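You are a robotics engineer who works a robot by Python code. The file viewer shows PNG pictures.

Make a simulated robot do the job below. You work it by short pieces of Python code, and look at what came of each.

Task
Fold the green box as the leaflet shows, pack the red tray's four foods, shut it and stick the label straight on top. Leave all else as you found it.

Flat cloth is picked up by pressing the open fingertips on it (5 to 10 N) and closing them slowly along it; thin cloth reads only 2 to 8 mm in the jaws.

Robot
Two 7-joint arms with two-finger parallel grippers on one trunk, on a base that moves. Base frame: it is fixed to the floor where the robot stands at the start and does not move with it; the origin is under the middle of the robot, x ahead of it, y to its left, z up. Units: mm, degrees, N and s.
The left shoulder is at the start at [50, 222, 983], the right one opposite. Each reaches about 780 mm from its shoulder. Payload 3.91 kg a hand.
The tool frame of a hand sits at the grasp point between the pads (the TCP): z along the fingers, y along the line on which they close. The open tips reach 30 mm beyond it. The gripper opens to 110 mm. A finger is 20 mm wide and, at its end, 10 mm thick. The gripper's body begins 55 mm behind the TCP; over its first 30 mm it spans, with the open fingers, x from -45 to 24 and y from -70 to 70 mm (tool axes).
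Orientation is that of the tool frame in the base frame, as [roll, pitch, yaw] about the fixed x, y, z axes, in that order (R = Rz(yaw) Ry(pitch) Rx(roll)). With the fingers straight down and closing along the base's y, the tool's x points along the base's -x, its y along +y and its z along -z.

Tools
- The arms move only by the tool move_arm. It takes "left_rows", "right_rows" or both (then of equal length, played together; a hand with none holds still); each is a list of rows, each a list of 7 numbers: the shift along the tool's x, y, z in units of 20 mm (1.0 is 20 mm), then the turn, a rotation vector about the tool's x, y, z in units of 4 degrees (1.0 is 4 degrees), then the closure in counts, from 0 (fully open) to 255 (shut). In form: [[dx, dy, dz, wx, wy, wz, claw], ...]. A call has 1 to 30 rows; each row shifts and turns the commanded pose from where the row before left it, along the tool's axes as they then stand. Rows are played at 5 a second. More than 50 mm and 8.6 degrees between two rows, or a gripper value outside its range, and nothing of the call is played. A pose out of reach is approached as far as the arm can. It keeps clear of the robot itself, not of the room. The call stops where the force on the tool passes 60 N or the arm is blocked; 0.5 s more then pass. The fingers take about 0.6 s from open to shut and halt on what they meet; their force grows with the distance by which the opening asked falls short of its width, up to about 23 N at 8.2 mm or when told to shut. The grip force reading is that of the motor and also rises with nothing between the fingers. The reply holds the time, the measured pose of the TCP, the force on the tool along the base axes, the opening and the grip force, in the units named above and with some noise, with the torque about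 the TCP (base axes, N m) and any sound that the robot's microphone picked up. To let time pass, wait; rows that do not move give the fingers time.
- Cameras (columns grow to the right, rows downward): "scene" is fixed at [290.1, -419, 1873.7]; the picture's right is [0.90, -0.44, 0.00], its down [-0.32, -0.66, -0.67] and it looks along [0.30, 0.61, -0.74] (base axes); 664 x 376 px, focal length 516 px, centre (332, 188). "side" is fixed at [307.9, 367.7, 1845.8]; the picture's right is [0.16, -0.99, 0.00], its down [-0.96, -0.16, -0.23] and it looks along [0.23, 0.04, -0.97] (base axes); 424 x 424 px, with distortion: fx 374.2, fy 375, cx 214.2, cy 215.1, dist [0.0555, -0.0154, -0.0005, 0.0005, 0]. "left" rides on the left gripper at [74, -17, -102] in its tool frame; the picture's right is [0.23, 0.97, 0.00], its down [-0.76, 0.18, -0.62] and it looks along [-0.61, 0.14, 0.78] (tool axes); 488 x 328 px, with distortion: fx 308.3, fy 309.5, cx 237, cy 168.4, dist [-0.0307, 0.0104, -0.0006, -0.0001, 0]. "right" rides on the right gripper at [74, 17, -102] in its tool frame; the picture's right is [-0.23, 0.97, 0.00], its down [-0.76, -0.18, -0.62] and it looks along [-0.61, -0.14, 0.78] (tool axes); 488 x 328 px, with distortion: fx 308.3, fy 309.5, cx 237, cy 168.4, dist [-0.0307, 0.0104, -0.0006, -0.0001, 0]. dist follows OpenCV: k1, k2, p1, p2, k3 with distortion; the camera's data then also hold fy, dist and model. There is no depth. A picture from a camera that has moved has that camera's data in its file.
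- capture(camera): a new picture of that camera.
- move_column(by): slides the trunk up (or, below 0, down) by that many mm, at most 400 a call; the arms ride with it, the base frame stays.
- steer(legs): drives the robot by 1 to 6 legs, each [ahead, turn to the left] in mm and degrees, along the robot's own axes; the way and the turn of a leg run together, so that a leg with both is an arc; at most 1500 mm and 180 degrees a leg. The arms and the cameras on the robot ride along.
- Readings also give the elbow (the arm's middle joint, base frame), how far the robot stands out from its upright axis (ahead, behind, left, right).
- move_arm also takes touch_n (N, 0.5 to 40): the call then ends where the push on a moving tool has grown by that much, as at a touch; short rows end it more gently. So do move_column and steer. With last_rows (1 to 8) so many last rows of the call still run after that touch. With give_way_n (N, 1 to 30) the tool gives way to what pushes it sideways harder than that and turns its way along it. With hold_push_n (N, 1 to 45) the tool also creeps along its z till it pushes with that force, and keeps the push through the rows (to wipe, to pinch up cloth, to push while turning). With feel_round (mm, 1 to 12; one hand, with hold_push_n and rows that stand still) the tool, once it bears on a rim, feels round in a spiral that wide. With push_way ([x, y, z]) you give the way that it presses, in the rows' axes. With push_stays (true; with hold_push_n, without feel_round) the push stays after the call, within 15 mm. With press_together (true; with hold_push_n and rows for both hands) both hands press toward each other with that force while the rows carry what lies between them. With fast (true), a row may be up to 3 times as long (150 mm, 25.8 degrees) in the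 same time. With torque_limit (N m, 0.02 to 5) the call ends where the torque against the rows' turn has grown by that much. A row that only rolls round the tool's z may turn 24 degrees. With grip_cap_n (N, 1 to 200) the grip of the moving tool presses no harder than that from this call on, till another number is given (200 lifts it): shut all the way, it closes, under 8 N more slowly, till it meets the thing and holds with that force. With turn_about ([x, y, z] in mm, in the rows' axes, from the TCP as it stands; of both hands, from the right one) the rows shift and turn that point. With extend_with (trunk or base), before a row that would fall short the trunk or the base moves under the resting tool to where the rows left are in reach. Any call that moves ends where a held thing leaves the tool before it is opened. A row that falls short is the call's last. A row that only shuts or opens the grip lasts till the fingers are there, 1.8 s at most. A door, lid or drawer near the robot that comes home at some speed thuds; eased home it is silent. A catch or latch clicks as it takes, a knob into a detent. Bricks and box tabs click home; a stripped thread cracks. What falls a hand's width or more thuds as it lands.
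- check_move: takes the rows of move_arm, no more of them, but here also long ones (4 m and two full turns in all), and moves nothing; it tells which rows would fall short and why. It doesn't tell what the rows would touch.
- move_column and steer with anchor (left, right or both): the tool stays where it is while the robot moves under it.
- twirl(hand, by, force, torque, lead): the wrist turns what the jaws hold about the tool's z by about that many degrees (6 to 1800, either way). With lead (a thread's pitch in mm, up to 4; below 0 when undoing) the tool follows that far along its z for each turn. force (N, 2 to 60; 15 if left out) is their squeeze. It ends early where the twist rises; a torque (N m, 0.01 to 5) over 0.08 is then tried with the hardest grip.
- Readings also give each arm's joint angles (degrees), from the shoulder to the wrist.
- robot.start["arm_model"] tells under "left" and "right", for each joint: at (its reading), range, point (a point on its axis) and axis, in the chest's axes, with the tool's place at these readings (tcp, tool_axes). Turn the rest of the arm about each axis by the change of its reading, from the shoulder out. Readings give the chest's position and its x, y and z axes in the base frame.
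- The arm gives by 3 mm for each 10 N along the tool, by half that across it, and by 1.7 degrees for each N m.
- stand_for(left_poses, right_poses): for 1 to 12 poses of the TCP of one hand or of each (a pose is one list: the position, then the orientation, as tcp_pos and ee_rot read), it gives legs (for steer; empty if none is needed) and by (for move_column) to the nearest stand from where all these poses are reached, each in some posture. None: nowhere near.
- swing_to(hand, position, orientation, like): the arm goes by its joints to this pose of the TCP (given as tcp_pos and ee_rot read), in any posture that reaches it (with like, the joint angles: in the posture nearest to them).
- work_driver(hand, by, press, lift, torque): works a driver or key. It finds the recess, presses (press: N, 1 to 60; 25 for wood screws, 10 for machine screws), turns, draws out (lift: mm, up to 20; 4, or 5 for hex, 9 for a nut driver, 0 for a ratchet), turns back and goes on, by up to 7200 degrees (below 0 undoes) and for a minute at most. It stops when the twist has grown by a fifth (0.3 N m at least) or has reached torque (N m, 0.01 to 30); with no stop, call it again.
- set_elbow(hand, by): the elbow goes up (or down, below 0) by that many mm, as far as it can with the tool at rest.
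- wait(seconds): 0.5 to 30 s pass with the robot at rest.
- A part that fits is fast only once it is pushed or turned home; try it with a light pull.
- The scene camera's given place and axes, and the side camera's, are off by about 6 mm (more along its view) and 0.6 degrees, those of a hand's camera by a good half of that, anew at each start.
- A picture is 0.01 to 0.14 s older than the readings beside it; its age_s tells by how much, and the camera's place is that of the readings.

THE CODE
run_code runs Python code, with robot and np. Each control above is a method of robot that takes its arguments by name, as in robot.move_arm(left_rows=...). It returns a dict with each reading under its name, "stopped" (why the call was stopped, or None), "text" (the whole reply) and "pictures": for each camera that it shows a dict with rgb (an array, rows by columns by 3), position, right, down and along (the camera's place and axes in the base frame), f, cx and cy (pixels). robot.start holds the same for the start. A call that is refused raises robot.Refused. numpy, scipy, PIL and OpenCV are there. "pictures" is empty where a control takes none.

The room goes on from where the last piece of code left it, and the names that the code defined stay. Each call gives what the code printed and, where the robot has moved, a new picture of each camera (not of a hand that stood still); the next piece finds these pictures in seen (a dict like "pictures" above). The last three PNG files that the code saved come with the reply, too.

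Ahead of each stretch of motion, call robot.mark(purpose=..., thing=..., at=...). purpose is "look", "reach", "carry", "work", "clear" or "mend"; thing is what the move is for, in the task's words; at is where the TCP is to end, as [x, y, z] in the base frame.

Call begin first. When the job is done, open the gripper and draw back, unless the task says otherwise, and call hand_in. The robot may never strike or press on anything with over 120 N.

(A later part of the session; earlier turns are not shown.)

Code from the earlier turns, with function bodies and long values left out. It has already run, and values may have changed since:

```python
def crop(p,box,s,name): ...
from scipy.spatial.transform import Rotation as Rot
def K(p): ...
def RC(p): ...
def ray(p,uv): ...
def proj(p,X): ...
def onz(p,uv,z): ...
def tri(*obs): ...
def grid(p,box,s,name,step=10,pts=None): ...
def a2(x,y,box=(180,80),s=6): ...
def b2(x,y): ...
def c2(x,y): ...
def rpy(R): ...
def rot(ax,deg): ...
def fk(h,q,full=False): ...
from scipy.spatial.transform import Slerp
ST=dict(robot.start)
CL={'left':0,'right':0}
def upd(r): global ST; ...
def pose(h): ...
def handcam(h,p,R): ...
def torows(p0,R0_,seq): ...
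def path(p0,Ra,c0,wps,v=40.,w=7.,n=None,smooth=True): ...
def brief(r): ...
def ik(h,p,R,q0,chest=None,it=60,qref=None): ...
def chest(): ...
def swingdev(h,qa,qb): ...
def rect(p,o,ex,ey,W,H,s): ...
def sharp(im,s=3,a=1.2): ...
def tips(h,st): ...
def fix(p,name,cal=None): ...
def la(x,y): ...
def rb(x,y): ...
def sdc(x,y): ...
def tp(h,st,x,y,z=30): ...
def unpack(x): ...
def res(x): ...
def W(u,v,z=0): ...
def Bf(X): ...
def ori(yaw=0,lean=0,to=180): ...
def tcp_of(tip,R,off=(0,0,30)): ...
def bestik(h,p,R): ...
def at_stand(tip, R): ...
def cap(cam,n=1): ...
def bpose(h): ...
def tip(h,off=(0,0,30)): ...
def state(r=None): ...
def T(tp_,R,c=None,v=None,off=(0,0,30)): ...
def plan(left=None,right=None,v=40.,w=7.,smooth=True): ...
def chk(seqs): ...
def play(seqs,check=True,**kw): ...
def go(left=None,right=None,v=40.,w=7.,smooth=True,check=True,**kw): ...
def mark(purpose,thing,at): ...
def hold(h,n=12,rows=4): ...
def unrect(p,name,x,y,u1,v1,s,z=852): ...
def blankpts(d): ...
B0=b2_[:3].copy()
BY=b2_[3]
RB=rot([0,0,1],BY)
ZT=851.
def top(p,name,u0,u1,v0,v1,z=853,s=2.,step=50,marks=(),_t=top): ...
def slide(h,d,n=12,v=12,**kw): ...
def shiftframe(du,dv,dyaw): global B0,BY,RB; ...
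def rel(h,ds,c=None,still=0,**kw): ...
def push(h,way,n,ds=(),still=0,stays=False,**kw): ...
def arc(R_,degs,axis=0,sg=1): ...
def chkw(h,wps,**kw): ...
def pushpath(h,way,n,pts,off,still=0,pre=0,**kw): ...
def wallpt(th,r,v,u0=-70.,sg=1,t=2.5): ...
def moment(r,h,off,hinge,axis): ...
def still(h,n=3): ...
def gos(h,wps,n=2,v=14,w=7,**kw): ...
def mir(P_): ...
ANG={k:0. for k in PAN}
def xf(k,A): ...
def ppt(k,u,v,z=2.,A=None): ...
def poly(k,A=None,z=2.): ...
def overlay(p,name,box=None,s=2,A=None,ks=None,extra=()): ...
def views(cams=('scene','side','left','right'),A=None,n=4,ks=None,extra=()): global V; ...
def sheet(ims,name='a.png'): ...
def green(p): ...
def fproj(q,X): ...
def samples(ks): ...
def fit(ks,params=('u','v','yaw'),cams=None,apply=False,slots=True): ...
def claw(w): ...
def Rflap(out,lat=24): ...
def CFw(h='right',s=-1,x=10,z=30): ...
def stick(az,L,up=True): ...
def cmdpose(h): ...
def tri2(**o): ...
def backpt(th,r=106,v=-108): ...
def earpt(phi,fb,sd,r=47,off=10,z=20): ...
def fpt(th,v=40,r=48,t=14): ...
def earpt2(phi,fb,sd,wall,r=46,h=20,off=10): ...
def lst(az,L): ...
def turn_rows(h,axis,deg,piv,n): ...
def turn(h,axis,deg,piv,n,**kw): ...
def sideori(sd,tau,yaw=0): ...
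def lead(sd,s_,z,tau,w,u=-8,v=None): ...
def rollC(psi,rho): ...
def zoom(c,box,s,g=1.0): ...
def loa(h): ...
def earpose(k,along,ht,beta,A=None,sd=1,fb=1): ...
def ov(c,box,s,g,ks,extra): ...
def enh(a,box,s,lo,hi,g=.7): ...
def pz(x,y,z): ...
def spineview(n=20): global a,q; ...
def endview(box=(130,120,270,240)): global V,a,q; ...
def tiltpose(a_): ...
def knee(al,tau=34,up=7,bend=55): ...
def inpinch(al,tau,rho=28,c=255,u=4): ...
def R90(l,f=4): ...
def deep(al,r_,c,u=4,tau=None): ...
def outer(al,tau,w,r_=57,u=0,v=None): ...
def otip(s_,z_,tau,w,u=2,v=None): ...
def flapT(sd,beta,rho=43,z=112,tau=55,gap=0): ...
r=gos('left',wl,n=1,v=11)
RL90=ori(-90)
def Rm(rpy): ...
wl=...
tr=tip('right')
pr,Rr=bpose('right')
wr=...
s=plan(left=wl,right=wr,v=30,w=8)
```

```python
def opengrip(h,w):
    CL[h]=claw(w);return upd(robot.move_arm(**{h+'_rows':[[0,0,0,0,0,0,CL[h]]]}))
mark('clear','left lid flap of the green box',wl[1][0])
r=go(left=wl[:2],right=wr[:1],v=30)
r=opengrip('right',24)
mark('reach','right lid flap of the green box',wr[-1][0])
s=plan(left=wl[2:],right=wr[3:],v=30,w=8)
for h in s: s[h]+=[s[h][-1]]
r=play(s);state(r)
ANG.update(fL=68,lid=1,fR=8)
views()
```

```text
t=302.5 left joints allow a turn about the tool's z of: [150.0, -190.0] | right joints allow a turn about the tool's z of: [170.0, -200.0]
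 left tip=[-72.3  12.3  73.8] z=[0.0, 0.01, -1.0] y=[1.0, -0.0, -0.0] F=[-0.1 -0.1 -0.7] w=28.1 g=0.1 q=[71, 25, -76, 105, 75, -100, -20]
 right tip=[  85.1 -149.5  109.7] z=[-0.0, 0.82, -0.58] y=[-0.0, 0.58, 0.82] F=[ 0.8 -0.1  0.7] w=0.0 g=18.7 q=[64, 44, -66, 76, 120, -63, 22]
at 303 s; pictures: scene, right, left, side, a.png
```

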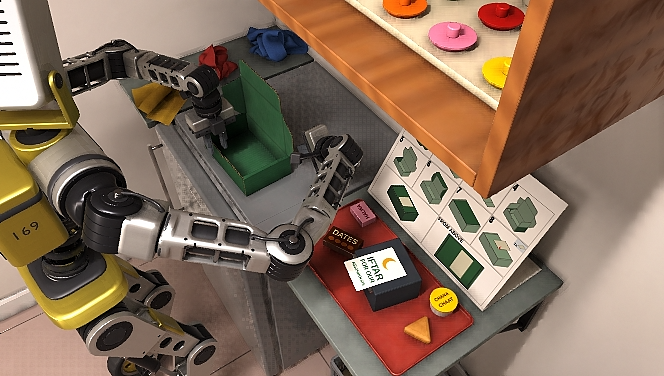

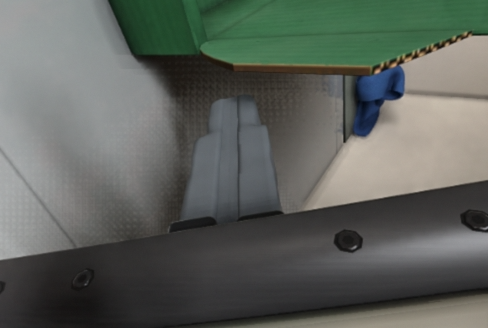

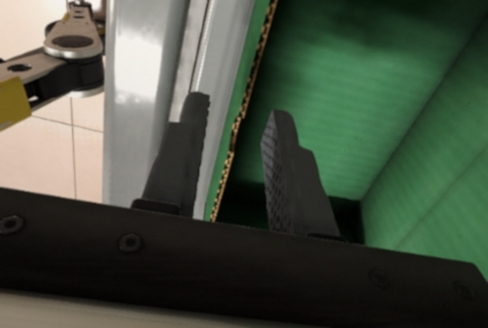

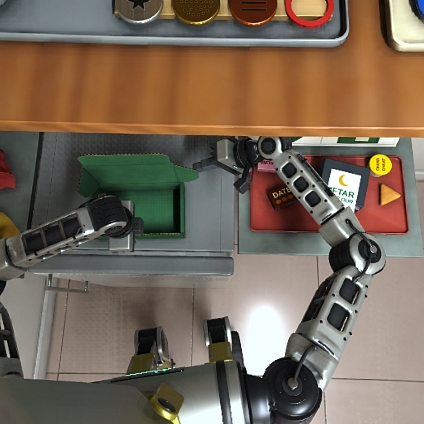

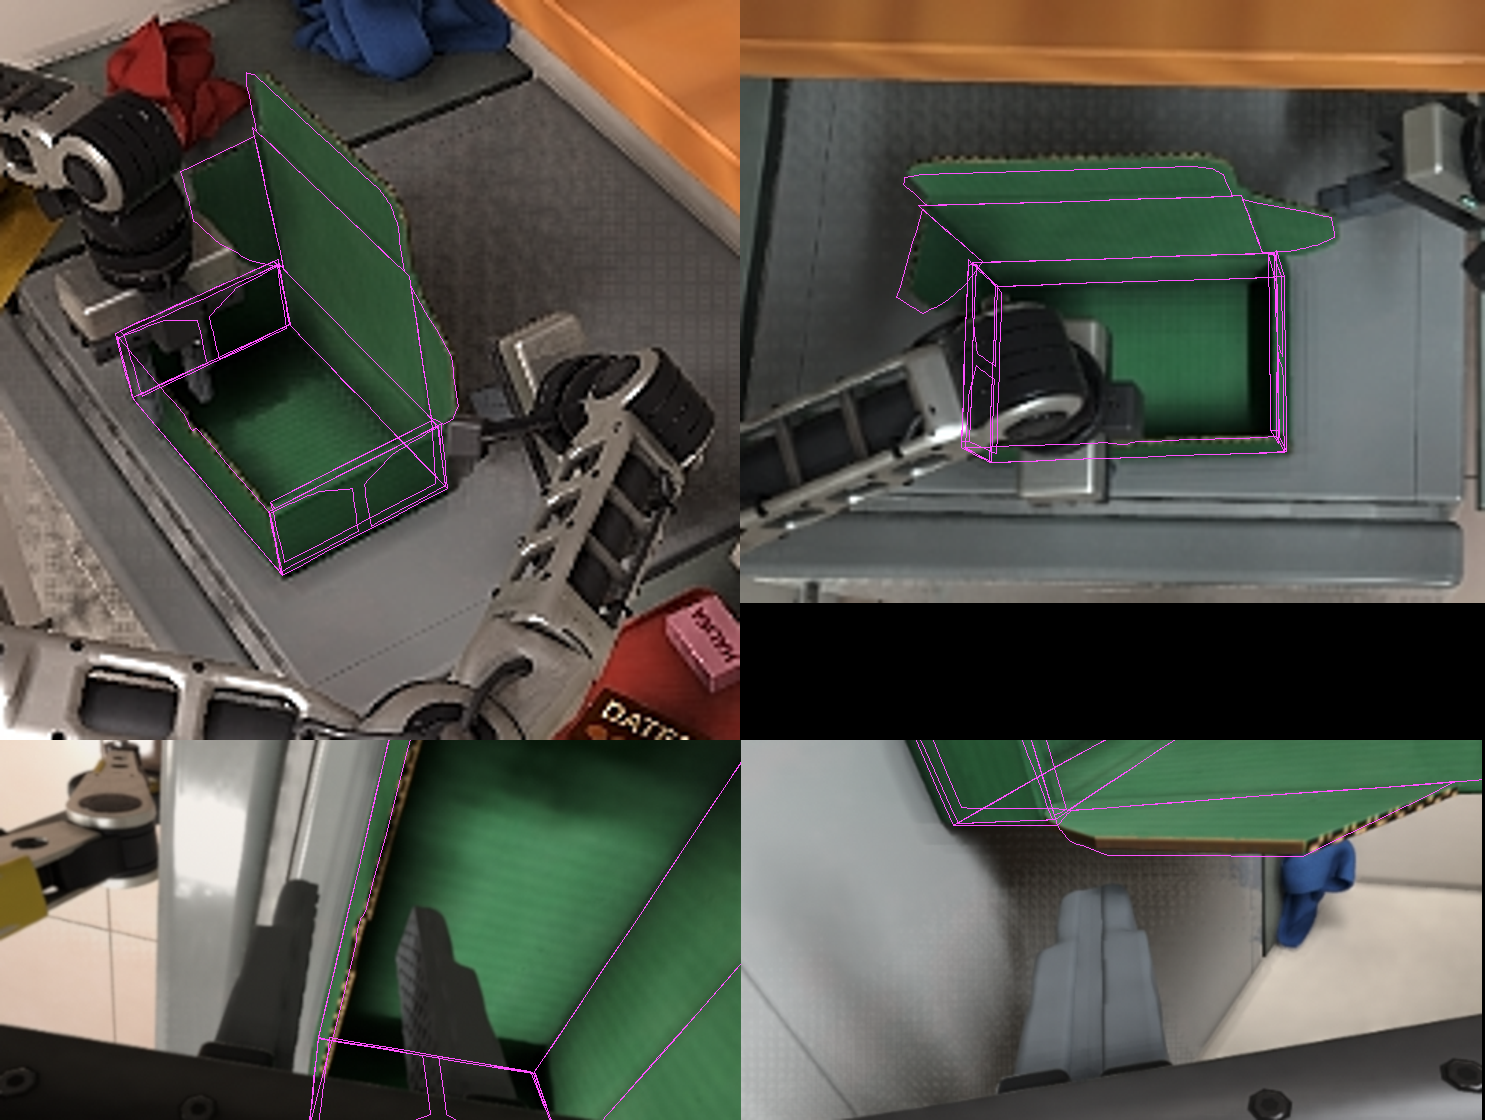

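```python
ANG.update(fL=77,lid=-1,fR=12)
wl=[T((-70.5,12,40),RL90,claw(26)),T((-70,12,24),RL90,claw(16)),T((-70,12,24),RL90,255)]
mark('reach','front wall of the green box',wl[-1][0])
r=gos('left',wl,n=2,v=16);state(r)
fz=(RB.T@ST['left_wrist_force'])[2]
r=rel('left',[(0,0,-max(0,14-fz)*.55/2)]*2);state(r)
wr=[flapT(-1,b,rho=39) for b in (14,30,48,66,85,105,125,144)]
mark('work','right lid flap of the green box',wr[-1][0])
r=gos('right',wr,n=1,v=12);state(r)
ANG.update(fR=138)
views()
```

```text
t=304.6 left joints allow a turn about the tool's z of: [150.0, -200.0]
 left tip=[-71.   10.2  23.9] z=[-0.0, 0.0, -1.0] y=[1.0, -0.0, -0.0] F=[-0.1  0.5 -0.5] w=2.4 g=22.5 q=[66, 25, -80, 102, 69, -94, -22]
 right tip=[  84.9 -149.7  109.4] z=[-0.0, 0.82, -0.58] y=[-0.0, 0.58, 0.82] F=[-0.2  0.1  0.5] w=0.0 g=18.3 q=[64, 44, -66, 76, 120, -63, 21]
t=305.2 left joints allow a turn about the tool's z of: [150.0, -210.0]
 left tip=[-70.9  10.2  23.9] z=[0.0, -0.0, -1.0] y=[1.0, -0.0, 0.0] F=[-5.   1.1 18.5] w=2.4 g=22.6 q=[66, 25, -80, 102, 69, -94, -22]
 right tip=[  83.2 -151.2  111.8] z=[-0.0, 0.82, -0.58] y=[-0.0, 0.58, 0.82] F=[-0.2  0.2  0.1] w=0.0 g=18.3 q=[63, 44, -66, 76, 120, -63, 21]
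t=307.4 right joints allow a turn about the tool's z of: [160.0, -210.0]
 left tip=[-70.   10.7  23.6] z=[0.0, -0.0, -1.0] y=[1.0, 0.01, 0.0] F=[-1.6  3.2 15.6] w=2.4 g=23.3 q=[67, 25, -80, 102, 69, -94, -22]
 right tip=[ 37.9 -76.1 112.4] z=[0.0, 0.82, -0.57] y=[0.0, 0.57, 0.82] F=[-0.4 -1.6 -0.5] w=0.0 g=18.5 q=[64, 42, -71, 90, 113, -51, 36]
at 307 s; pictures: scene, right, left, side, a.png
```

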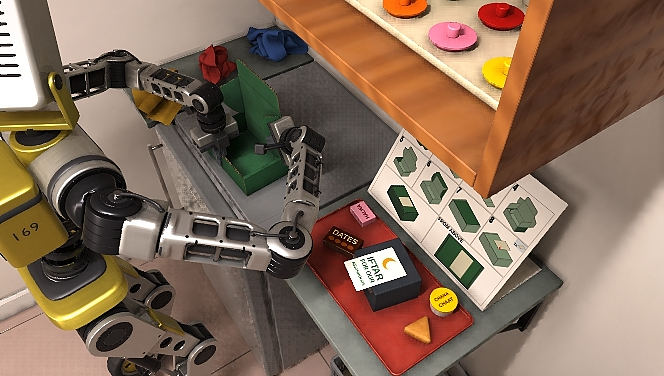

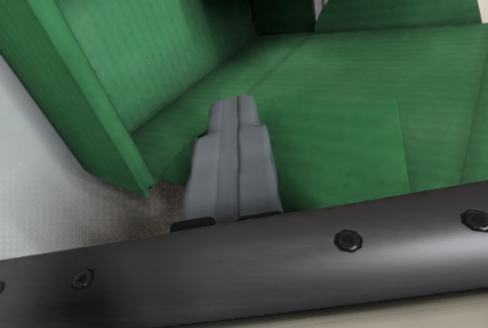

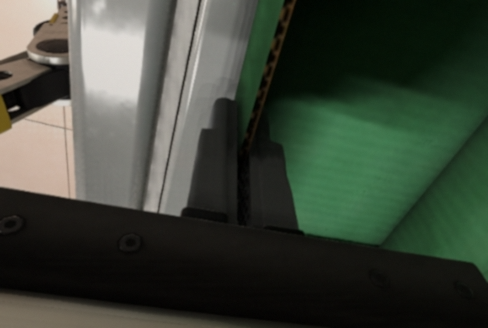

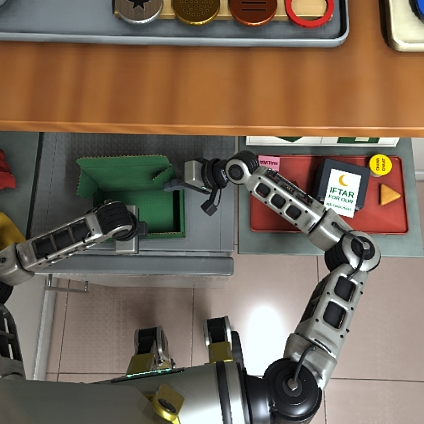

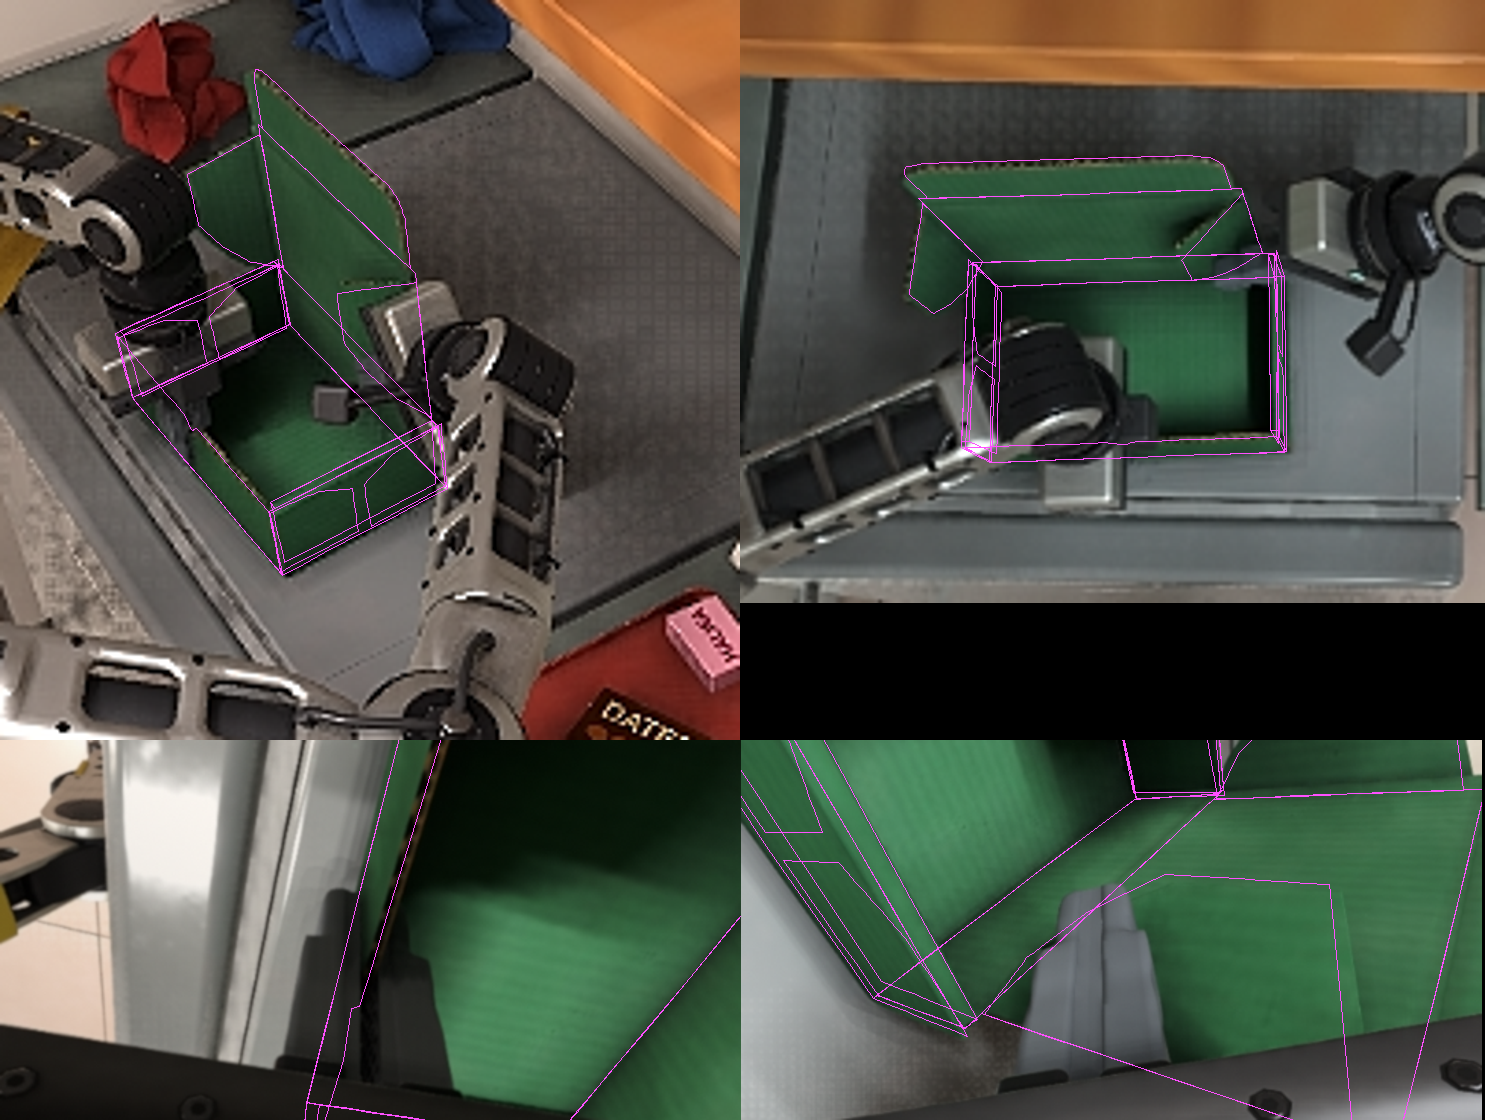

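```python
def lchk(**J):
    rows={}
    for h,w in J.items():
        p,R=cmdpose(h);rows[h+'_rows']=torows(p,R,[(x[0],x[1],x[2] if x[2] is not None else CL[h]) for x in w])
    return robot.check_move(**rows)['text']
CR=np.array([69.5,0,199.5])
def tuckT(delta,rho,v_,roll,yaw,c,gam=0):
    Ry=rot([0,1,0],-delta);R=Ry@ori(yaw,roll,-90)
    return T(CR+Ry@[0,0,rho]+[0,v_,0],R,c)
for yaw in (90,-90):
  for roll,v_ in((0,-40),(20,-30),(35,-20),(50,-5)):
    pre=tuckT(0,70,v_-50*np.tan(np.radians(roll)),roll,yaw,claw(30))
    w=[T((20,-115,114),sideori(-1,55),255),T((0,-150,180),ori(yaw/3,45,-90),255),T((30,-130,262),ori(yaw*2/3,max(roll,30),-90),255),pre]+[tuckT(d_,20,v_,roll,yaw,255) for d_ in (0,20,40,60,80,95,108)]
    print(yaw,roll,lchk(right=w)[:230])
RLh=ori(-90,55,90)
print(lchk(left=[T((-70,25,30),ori(-90,25,90),claw(14)),T((-70,45,45),RLh,255)]))
print(robot.start['arm_model']['right']['range'])
```

```text
90 0 right hand would fall short: row 8, 9, 10, 11 (row 8: the arm would meet the other arm; short by 17.0 mm and 19.0 degrees; the last pose is in reach with the trunk moved by -200.0 mm; with extend_with the robot looks for a place f
90 20 right hand would fall short: row 9, 10, 11 (row 9: the arm would meet the other arm; short by 14.0 mm and 16.0 degrees; another posture of the arm reaches the last pose; with extend_with the robot looks for a place from which the 
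90 35 every row is in reach
90 50 every row is in reach
-90 0 right hand would fall short: row 8, 9, 10, 11 (row 8: the arm would meet the other arm; short by 17.0 mm and 19.0 degrees; the last pose is in reach with the trunk moved by -200.0 mm; with extend_with the robot looks for a place f
-90 20 right hand would fall short: row 9, 10, 11 (row 9: the arm would meet the other arm; short by 11.0 mm and 14.0 degrees; another posture of the arm reaches the last pose; with extend_with the robot looks for a place from which the 
-90 35 every row is in reach
-90 50 every row is in reach
every row is in reach
[[-66.0, 170.0], [-23.0, 147.0], [-147.0, 147.0], [2.0, 144.0], [-164.0, 164.0], [-115.0, 115.0], [-172.0, 172.0]]
at 307 s; pictures: scene, side
```

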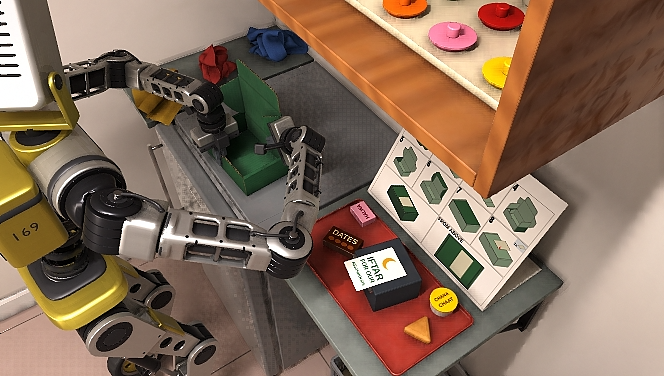

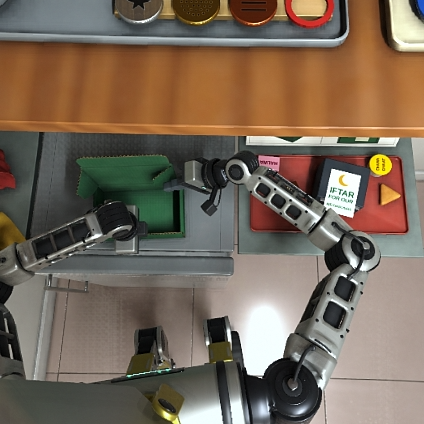

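```python
ROLL=40;VT=-25
pre=tuckT(0,72,VT-56*np.tan(np.radians(ROLL)),ROLL,90,claw(34))
wr=[T((24,-112,113),sideori(-1,55),255,14),T((6,-140,128),sideori(-1,54),255,18),T((0,-150,195),ori(30,47,-90),255),T((28,-128,266),ori(62,42,-90),claw(20)),pre]
tl=tip('left');pl,Rl=bpose('left')
mark('clear','right lid flap of the green box',wr[1][0])
r=go(right=wr[:2],left=[T(tl+[0,0,.5],Rl,255)],v=30)
r=opengrip('left',18)
wl=[T((-70,24,32),ori(-90,25,90),claw(18)),T((-70,45,45),RLh,claw(18))]
mark('reach','front tuck of the green box',pre[0])
s=plan(left=wl,right=wr[2:],v=32,w=8)
s['left']+=[(s['left'][-1][0],s['left'][-1][1],255)]*2;s['right']+=[s['right'][-1]]*2
r=play(s);state(r)
ANG.update(fR=77)
views()
```

```text
t=313.0 left joints allow a turn about the tool's z of: [100.0, -270.0] | right joints allow a turn about the tool's z of: [210.0, -130.0]
 left tip=[-69.9  45.9  44.6] z=[0.0, -0.82, -0.57] y=[1.0, 0.0, 0.0] F=[-0.3  0.4  0.3] w=3.0 g=23.0 q=[40, 50, -55, 98, 111, -62, -71]
 right tip=[ 68.6 -72.1 272. ] z=[0.0, 0.64, -0.76] y=[-1.0, 0.01, 0.0] F=[ 0.6 -0.3 -0.4] w=33.9 g=0.1 q=[86, 30, -63, 79, 105, -81, -35]
at 313 s; pictures: scene, right, left, side, a.png
```

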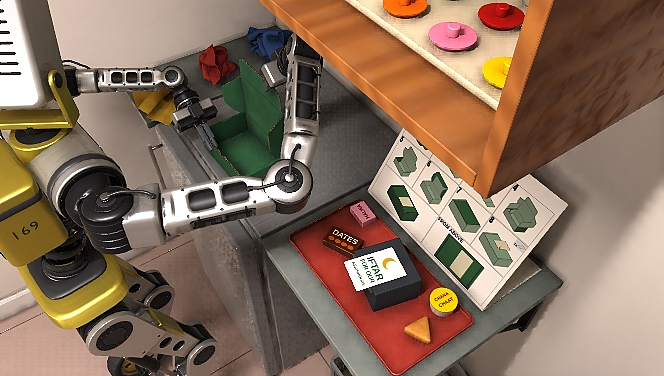

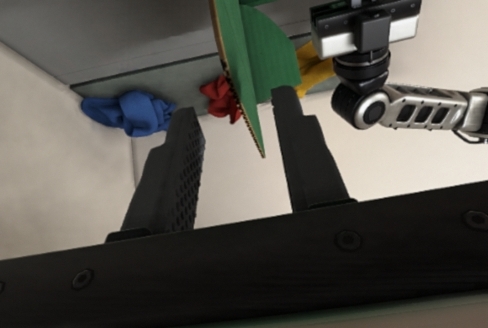

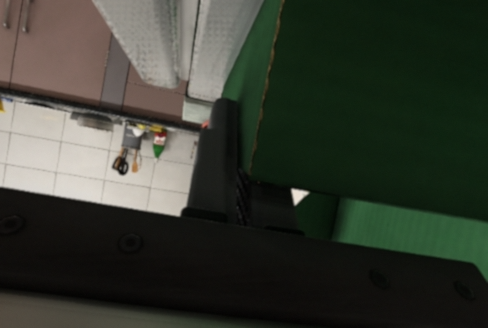

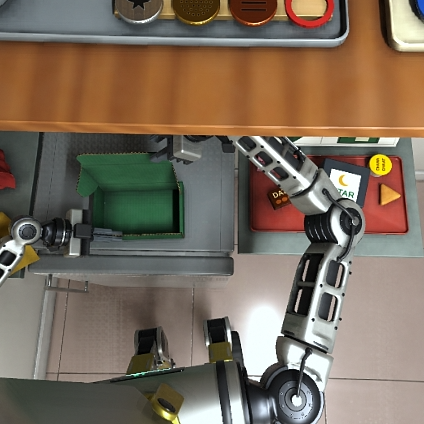

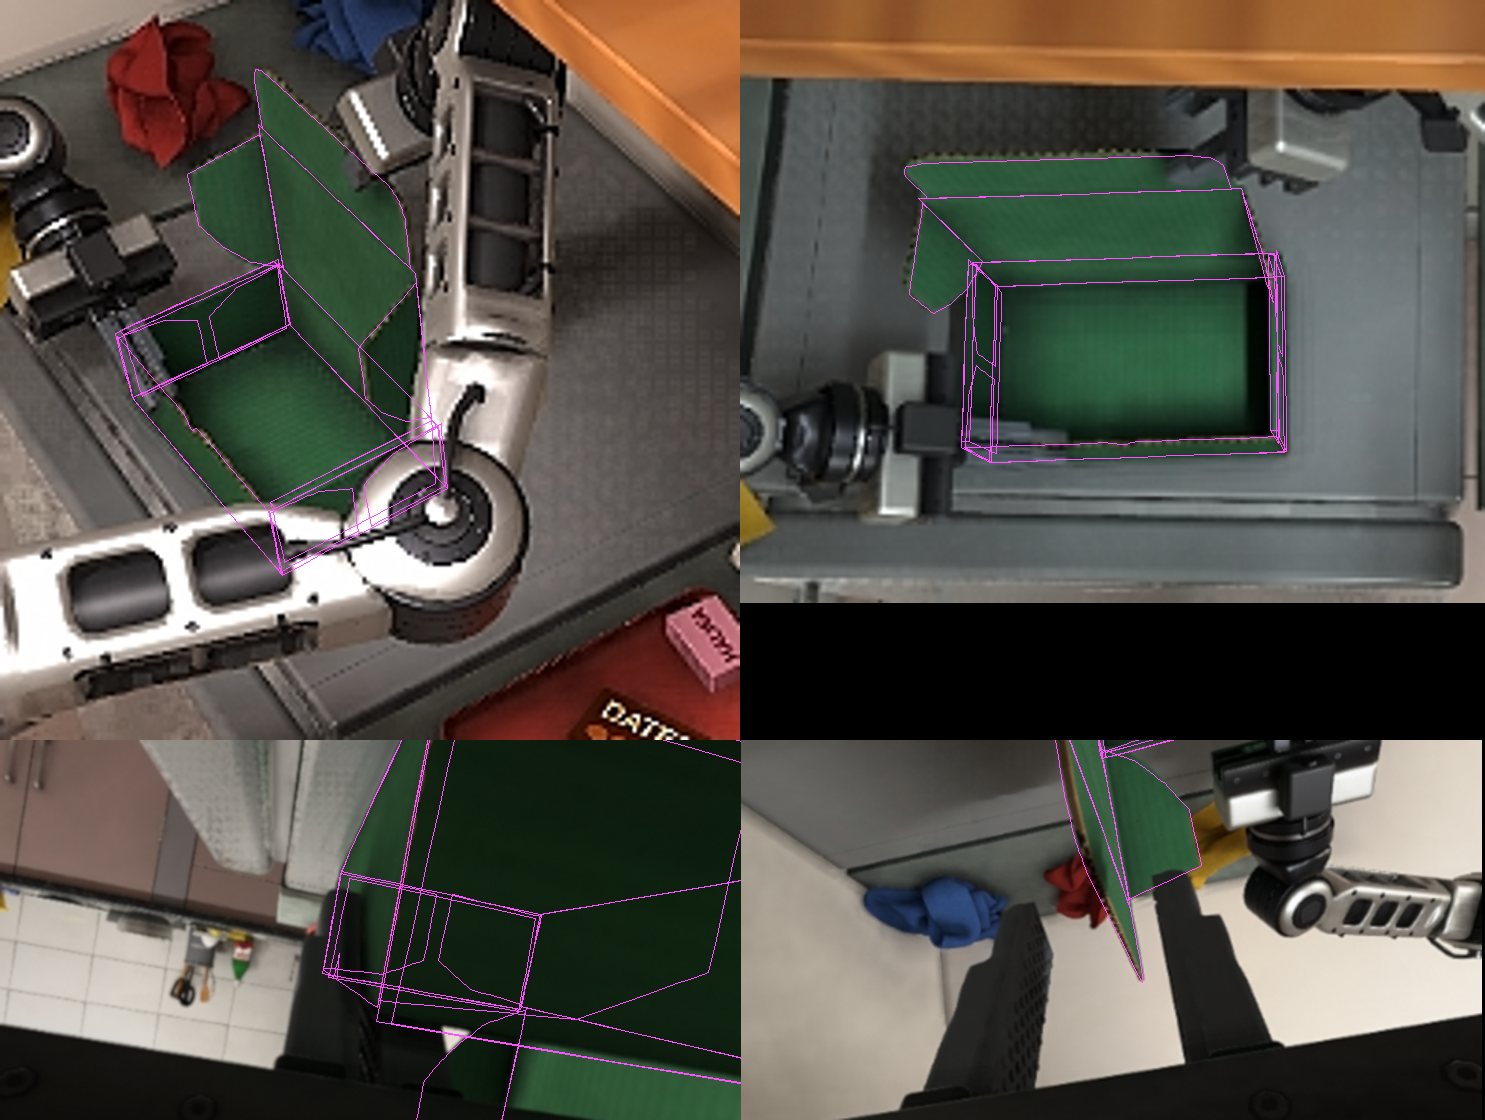

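```python
r=rel('left',[(0,0,-4)])
wr=[tuckT(0,17,VT,ROLL,90,claw(20)),tuckT(0,17,VT,ROLL,90,255)]
mark('reach','front tuck of the green box',wr[-1][0])
r=gos('right',wr,n=2,v=18);state(r)
wr=[tuckT(d_,17,VT,ROLL,90,255) for d_ in range(12,109,12)]
mark('work','front tuck of the green box',wr[-1][0])
r=gos('right',wr,n=1,v=20,w=7);state(r)
ANG.update(tuck=107)
views()
```

```text
t=316.3 right joints allow a turn about the tool's z of: [210.0, -130.0]
 left tip=[-69.5  44.2  44.4] z=[0.0, -0.82, -0.57] y=[1.0, 0.0, 0.01] F=[-1.   0.5  9.6] w=3.0 g=22.4 q=[40, 50, -55, 98, 111, -62, -71]
 right tip=[ 72.9 -27.1 217.4] z=[-0.0, 0.64, -0.77] y=[-1.0, -0.0, -0.0] F=[-0.8 -0.1 -0.6] w=2.4 g=23.0 q=[81, 24, -66, 76, 100, -75, -35]
t=320.0 right joints allow a turn about the tool's z of: [320.0, -220.0]
 left tip=[-67.8  46.5  44.8] z=[0.01, -0.82, -0.57] y=[1.0, 0.01, 0.01] F=[1.1 1.2 9.2] w=3.0 g=23.1 q=[40, 50, -55, 98, 111, -62, -71]
 right tip=[ 50.5 -25.  194.6] z=[0.72, 0.65, 0.24] y=[0.31, 0.0, -0.95] F=[-0.3 -3.3  2. ] w=2.4 g=23.3 q=[37, 34, -66, 110, -63, -30, 4]
at 320 s; pictures: scene, right, side, a.png
```

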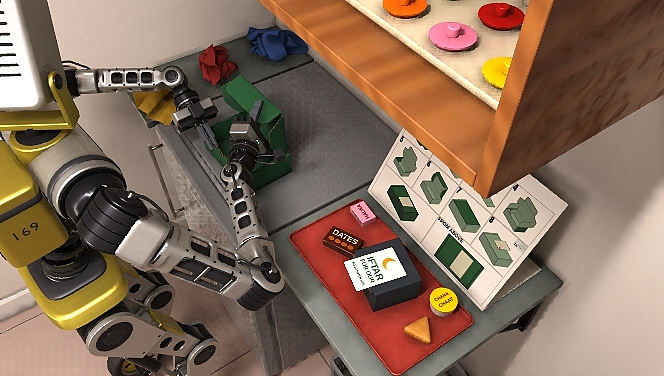

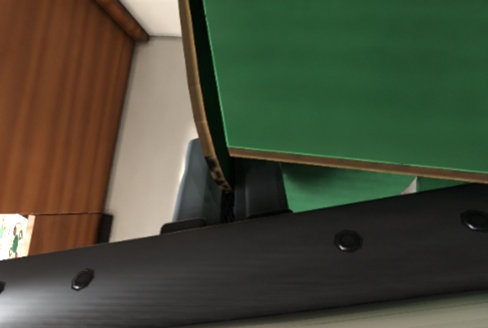

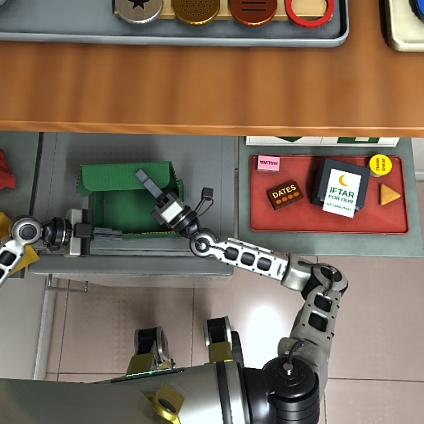

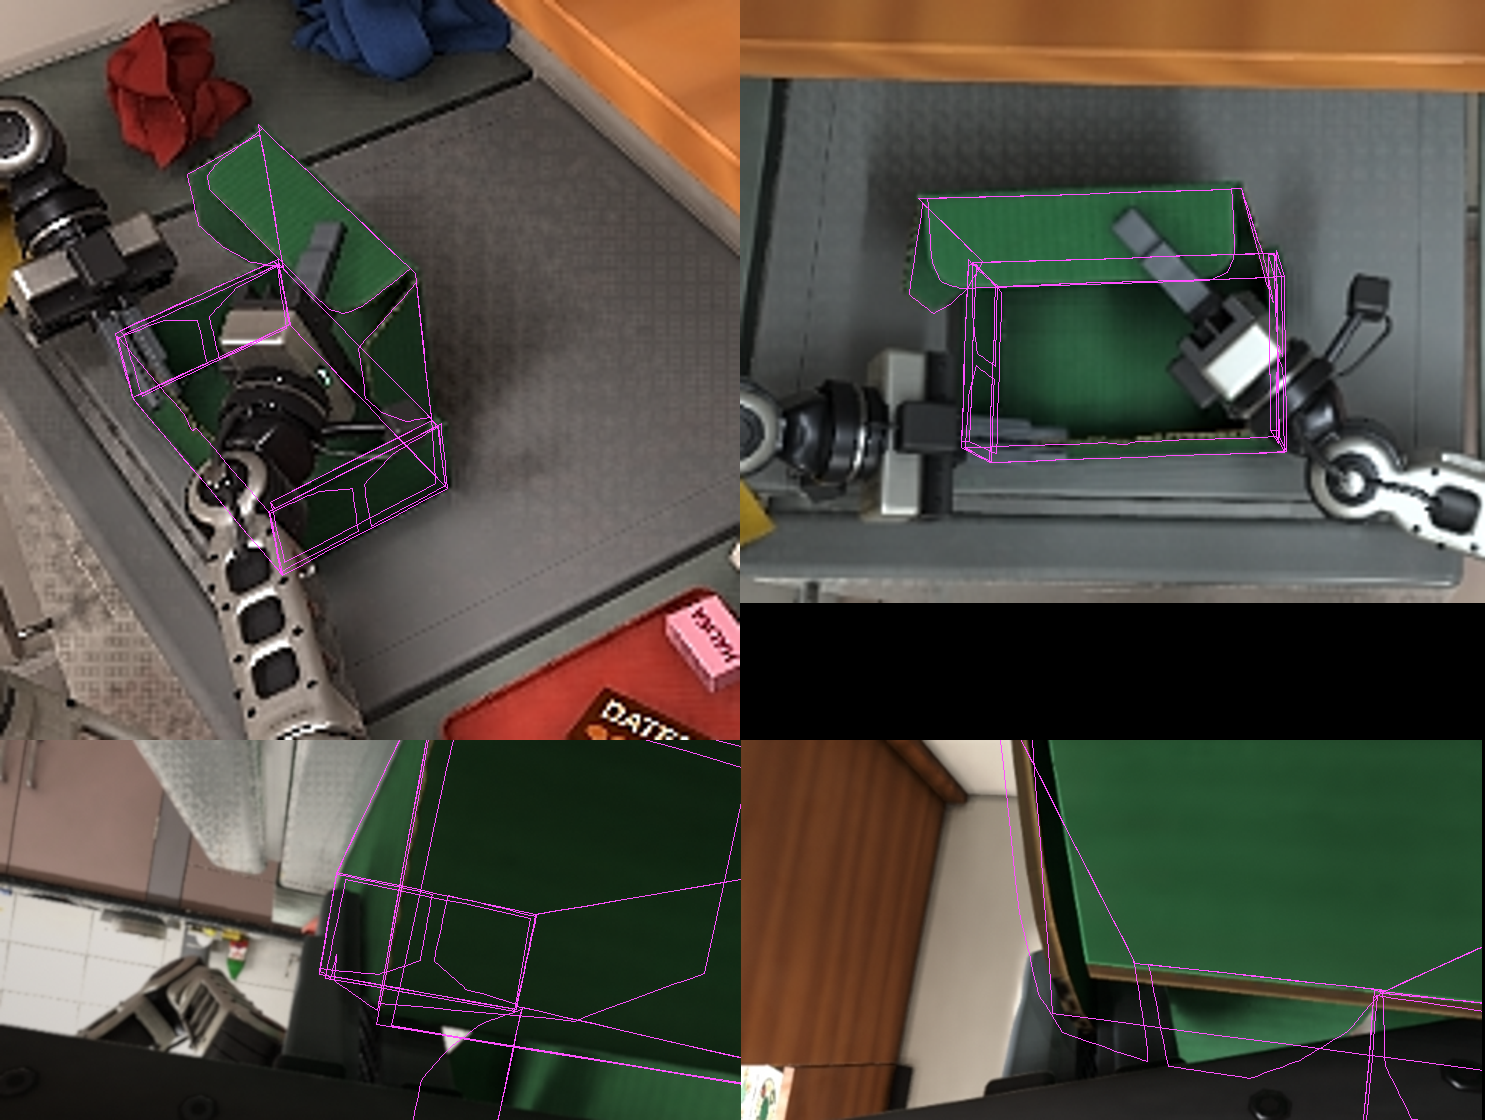

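```python
V={c:cap(c,12) for c in ('scene','side')}
print(B0,BY)
sheet([top(V['side'],'side',-80,210,-740,-260,z=ZT+27,s=3.),],'a.png')
sheet([top(V['scene'],'scene',-80,210,-740,-260,z=ZT+27,s=3.),],'b.png')
```

```text
[510.7 598.1 853.2] 11.104278502820751
at 320 s; pictures: a.png, b.png
```

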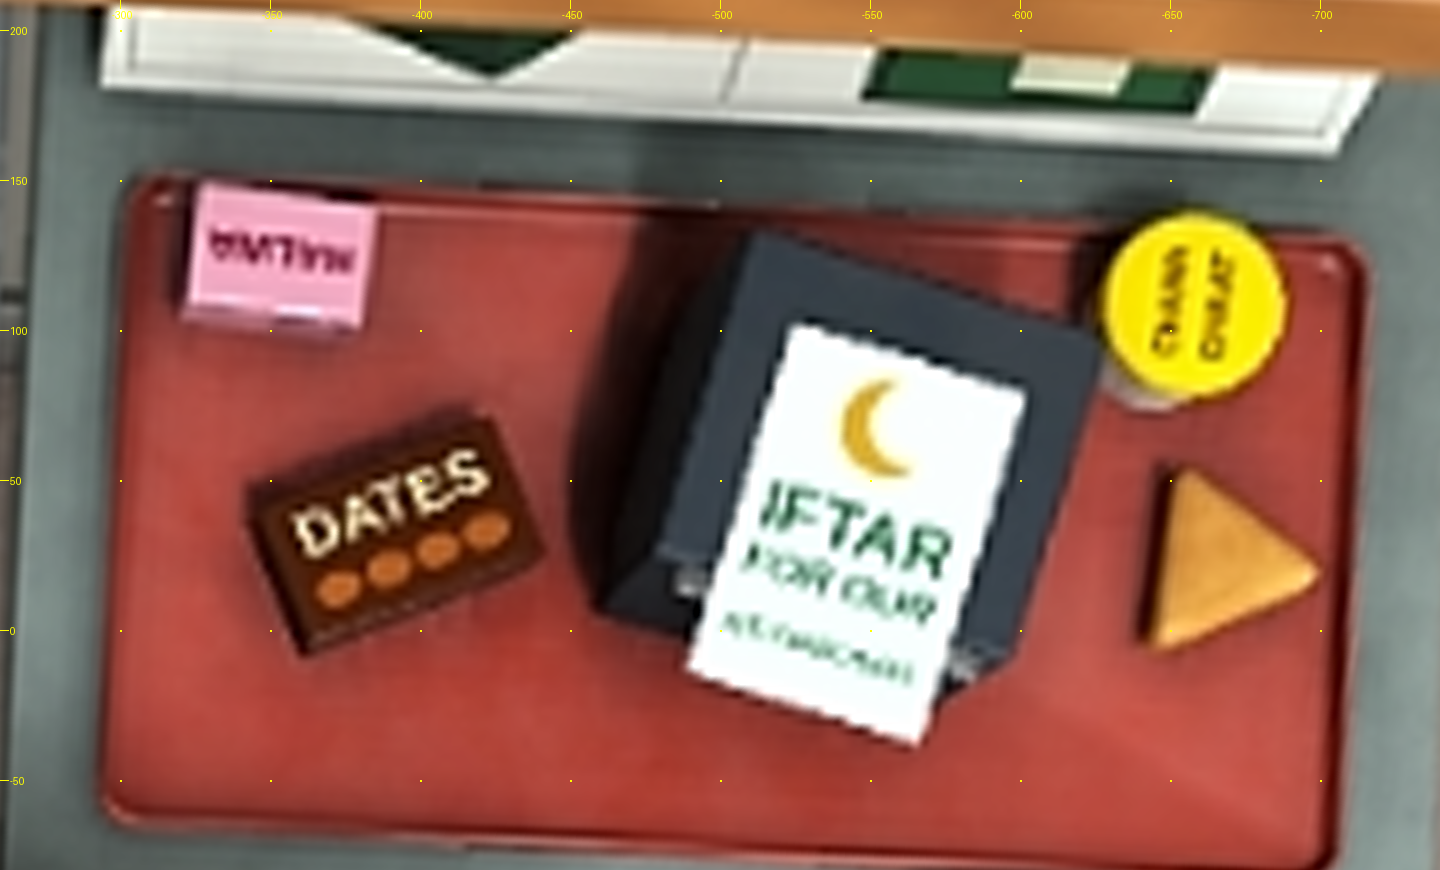

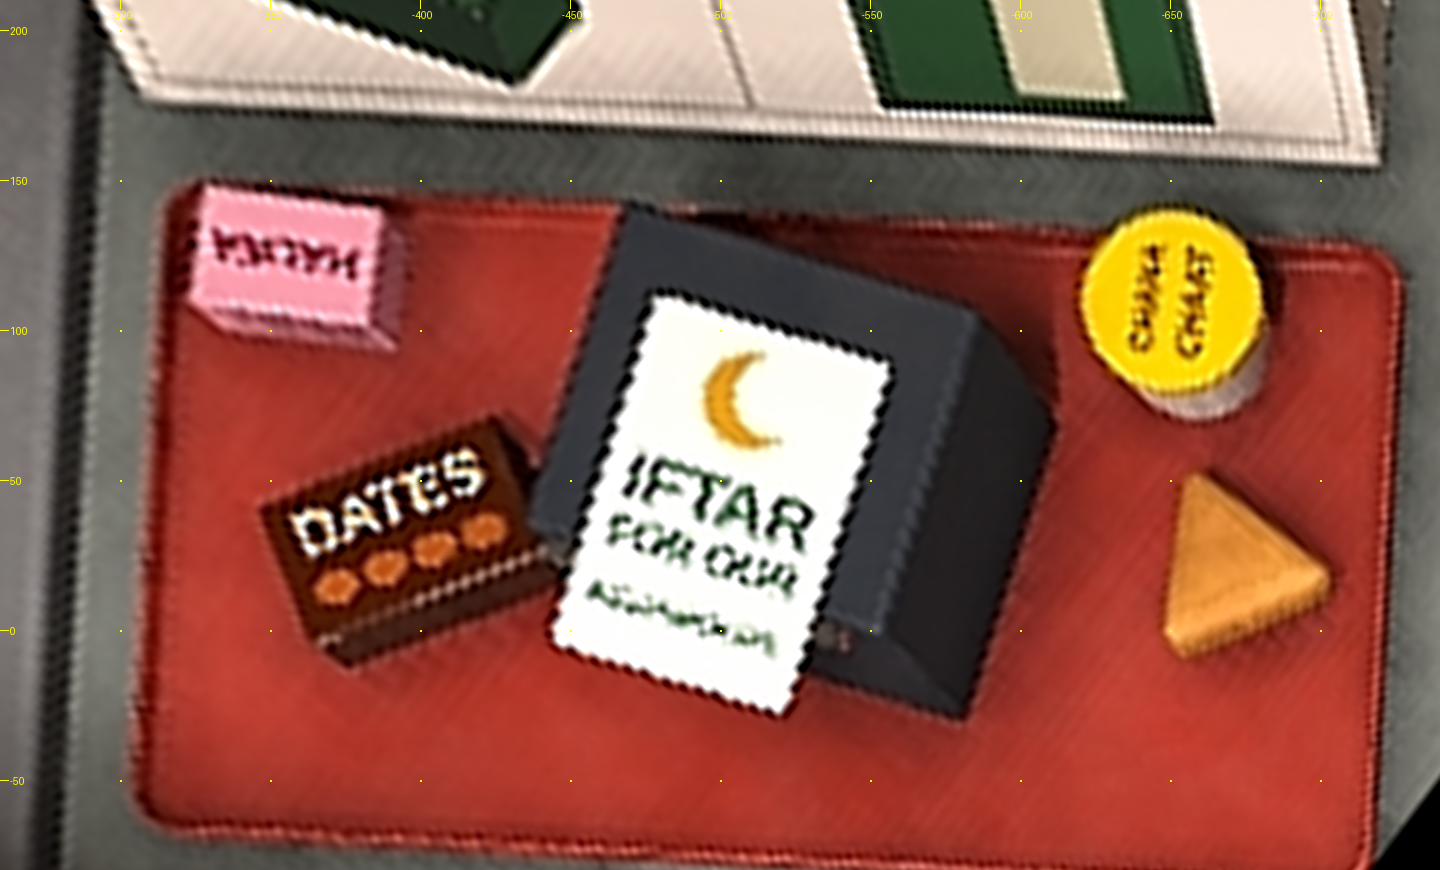

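```python
def lo(yaw,L): return ori(yaw,L,180+yaw)
def back(tp_,R,d): return np.array(tp_,float)-R[:,2]*d
FOOD={'halwa':dict(p=(125.6,-354.7,9),R=lo(-7.4,22),w=60,to=(36,-54),Rt=lo(0,22)),
      'chana chaat':dict(p=(108,-654,13),R=lo(22,22),w=61,to=(33,22),Rt=lo(0,22)),
      'samosa':dict(p=(15.9,-663.3,7),R=lo(52,0),w=50,to=(-26,-58),Rt=lo(0,0)),
      'dates':dict(p=(34.4,-394.4,8),R=lo(111,0),w=48,to=(-25,18),Rt=lo(90,0))}
print(Bf(np.array(ST['right_elbow'])))
p,R=bpose('right');t0=tip('right')
f=FOOD['halwa']
w0=[T(t0-R[:,2]*62,R,claw(34)),T((-35,-150,175),ori(60,60,-140),claw(60)),T((20,-275,130),ori(15,32,-165),claw(82)),T(back(f['p'],f['R'],60),f['R'],claw(82))]
allw=list(w0)
for n,f in FOOD.items():
    w=[T(np.array(f['p'])+[0,0,110],f['R'],0),T(f['p'],f['R'],0),T(np.array(f['p'])+[0,0,110],f['R'],0),T((-30,-200,120),f['Rt'],0),T((*f['to'],8),f['Rt'],0),T((-30,-200,120),f['Rt'],0)]
    print(n,lchk(right=w0+w)[:300])
print(chkw('right',w0,v=40,w=8))
```

```text
[-214.5 -437.8  131.6]
halwa every row is in reach
chana chaat every row is in reach
samosa every row is in reach
dates every row is in reach
(23, 'right hand would fall short: row 11, 12, 14 (row 11: joint 4 at its end (1 is at the shoulder); short by 7.0 mm and 8.0 degrees; another posture of the arm reaches the last pose; with extend_with the robot looks for a place from which the rows are in reach)')
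at 320 s; pictures: scene, side
```

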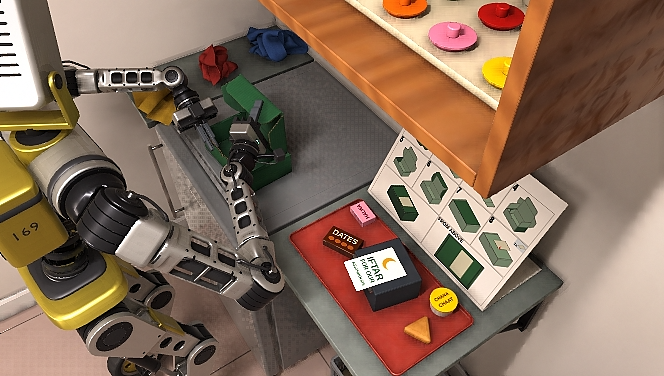

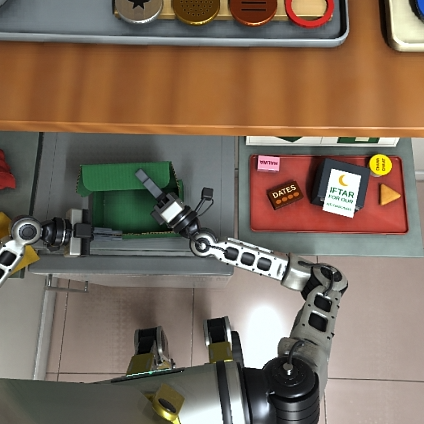

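```python
f=FOOD['halwa']
sl=Slerp([0,1],Rot.from_matrix(np.array([R,f['R']])));print(np.degrees(Rot.from_matrix(R.T@f['R']).magnitude()))
S=lambda x: sl(x).as_matrix()
w0=[T(t0-R[:,2]*66+[0,0,4],S(.04),claw(36)),T((-16,-105,170),S(.35),claw(50)),T((-8,-185,150),S(.65),claw(70)),T((45,-290,115),S(.9),claw(82)),T(back(f['p'],f['R'],60),f['R'],claw(82))]
for w in w0: print(w[0].round(),w[1][:,2].round(2),w[1][:,1].round(2),w[1][:,0].round(2),'cam',(w[0]+w[1]@[74,17,-102]).round(),'rail',(w[0]+w[1]@[0,70,-55]).round(),(w[0]+w[1]@[0,-70,-55]).round())
print(chkw('right',w0,v=40,w=8))
```

```text
146.876116076016
[-20. -86. 176.] [0.8 0.6 0.2] [ 0.2  0.  -1. ] [ 0.6 -0.8  0.1] cam [ -51. -205.  145.] rail [ -45. -115.   96.] [ -80. -121.  231.]
[ -46. -110.  172.] [ 1.   0.1 -0.1] [-0.1  0.5 -0.9] [ 0.1 -0.9 -0.5] cam [-140. -183.  128.] rail [-108.  -87.  113.] [ -91. -150.  237.]
[ -33. -181.  165.] [ 0.8 -0.1 -0.5] [-0.2  0.8 -0.5] [-0.5 -0.5 -0.7] cam [-160. -195.  158.] rail [ -94. -116.  158.] [ -67. -233.  230.]
[  29. -287.  140.] [ 0.5 -0.1 -0.8] [ 0.   1.  -0.1] [-0.8 -0.1 -0.5] cam [ -87. -263.  185.] rail [   0. -211.  177.] [   0. -350.  196.]
[  92. -350.   92.] [ 0.4 -0.1 -0.9] [ 0.1  1.  -0. ] [-0.9  0.1 -0.4] cam [ -12. -320.  159.] rail [  81. -278.  143.] [  63. -417.  143.]
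(20, 'every row is in reach')
at 320 s; pictures: scene, side
```

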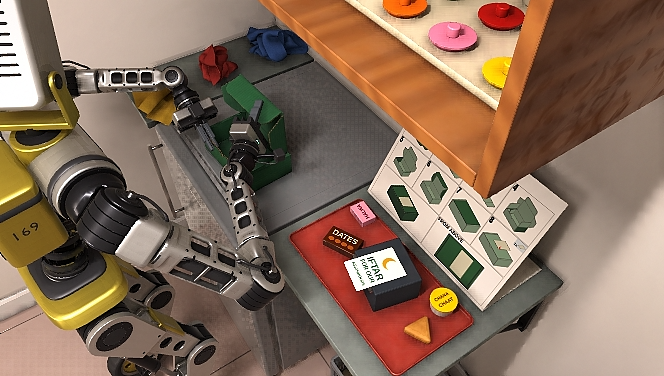

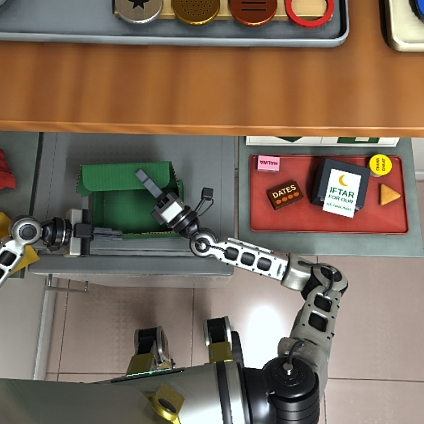

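```python
mark('clear','front tuck of the green box',w0[0][0])
r=opengrip('right',24)
mark('reach','halwa',w0[-1][0])
r=gos('right',w0,n=1,v=40,w=8);state(r);print(Bf(np.array(ST['right_elbow'])))
ANG.update(tuck=48)
V={c:cap(c,6) for c in ('scene','side','left','right')}
def rect(c,L,Wd,yaw,z):
    y=np.radians(yaw);e=np.array([np.cos(y),np.sin(y)]);n=np.array([-e[1],e[0]])
    return [(*(np.array(c)+a_*Wd/2*e+b_*L/2*n),z) for a_,b_ in((1,1),(1,-1),(-1,-1),(-1,1),(1,1))]
sheet([overlay(V['scene'],'scene',(170,40,370,240),3.7),overlay(V['right'],'right',(0,0,488,250),1.52,ks=['base'],extra=[rect((125.6,-354.7),60,38,-7.4,27)])])
```

```text
t=325.3 right joints allow a turn about the tool's z of: [120.0, -220.0]
 left tip=[-68.1  46.3  44.9] z=[0.01, -0.82, -0.57] y=[1.0, 0.01, 0.01] F=[0.6 0.4 9.6] w=3.0 g=23.0 q=[40, 50, -55, 98, 111, -62, -71]
 right tip=[ 102.  -352.    64.5] z=[0.37, -0.04, -0.93] y=[0.13, 0.99, 0.01] F=[-0.6  0.8 -0.4] w=82.3 g=0.1 q=[33, 5, 11, 96, -2, -108, 0]
[-207.2 -315.3   99.5]
at 325 s; pictures: scene, right, side, a.png
```

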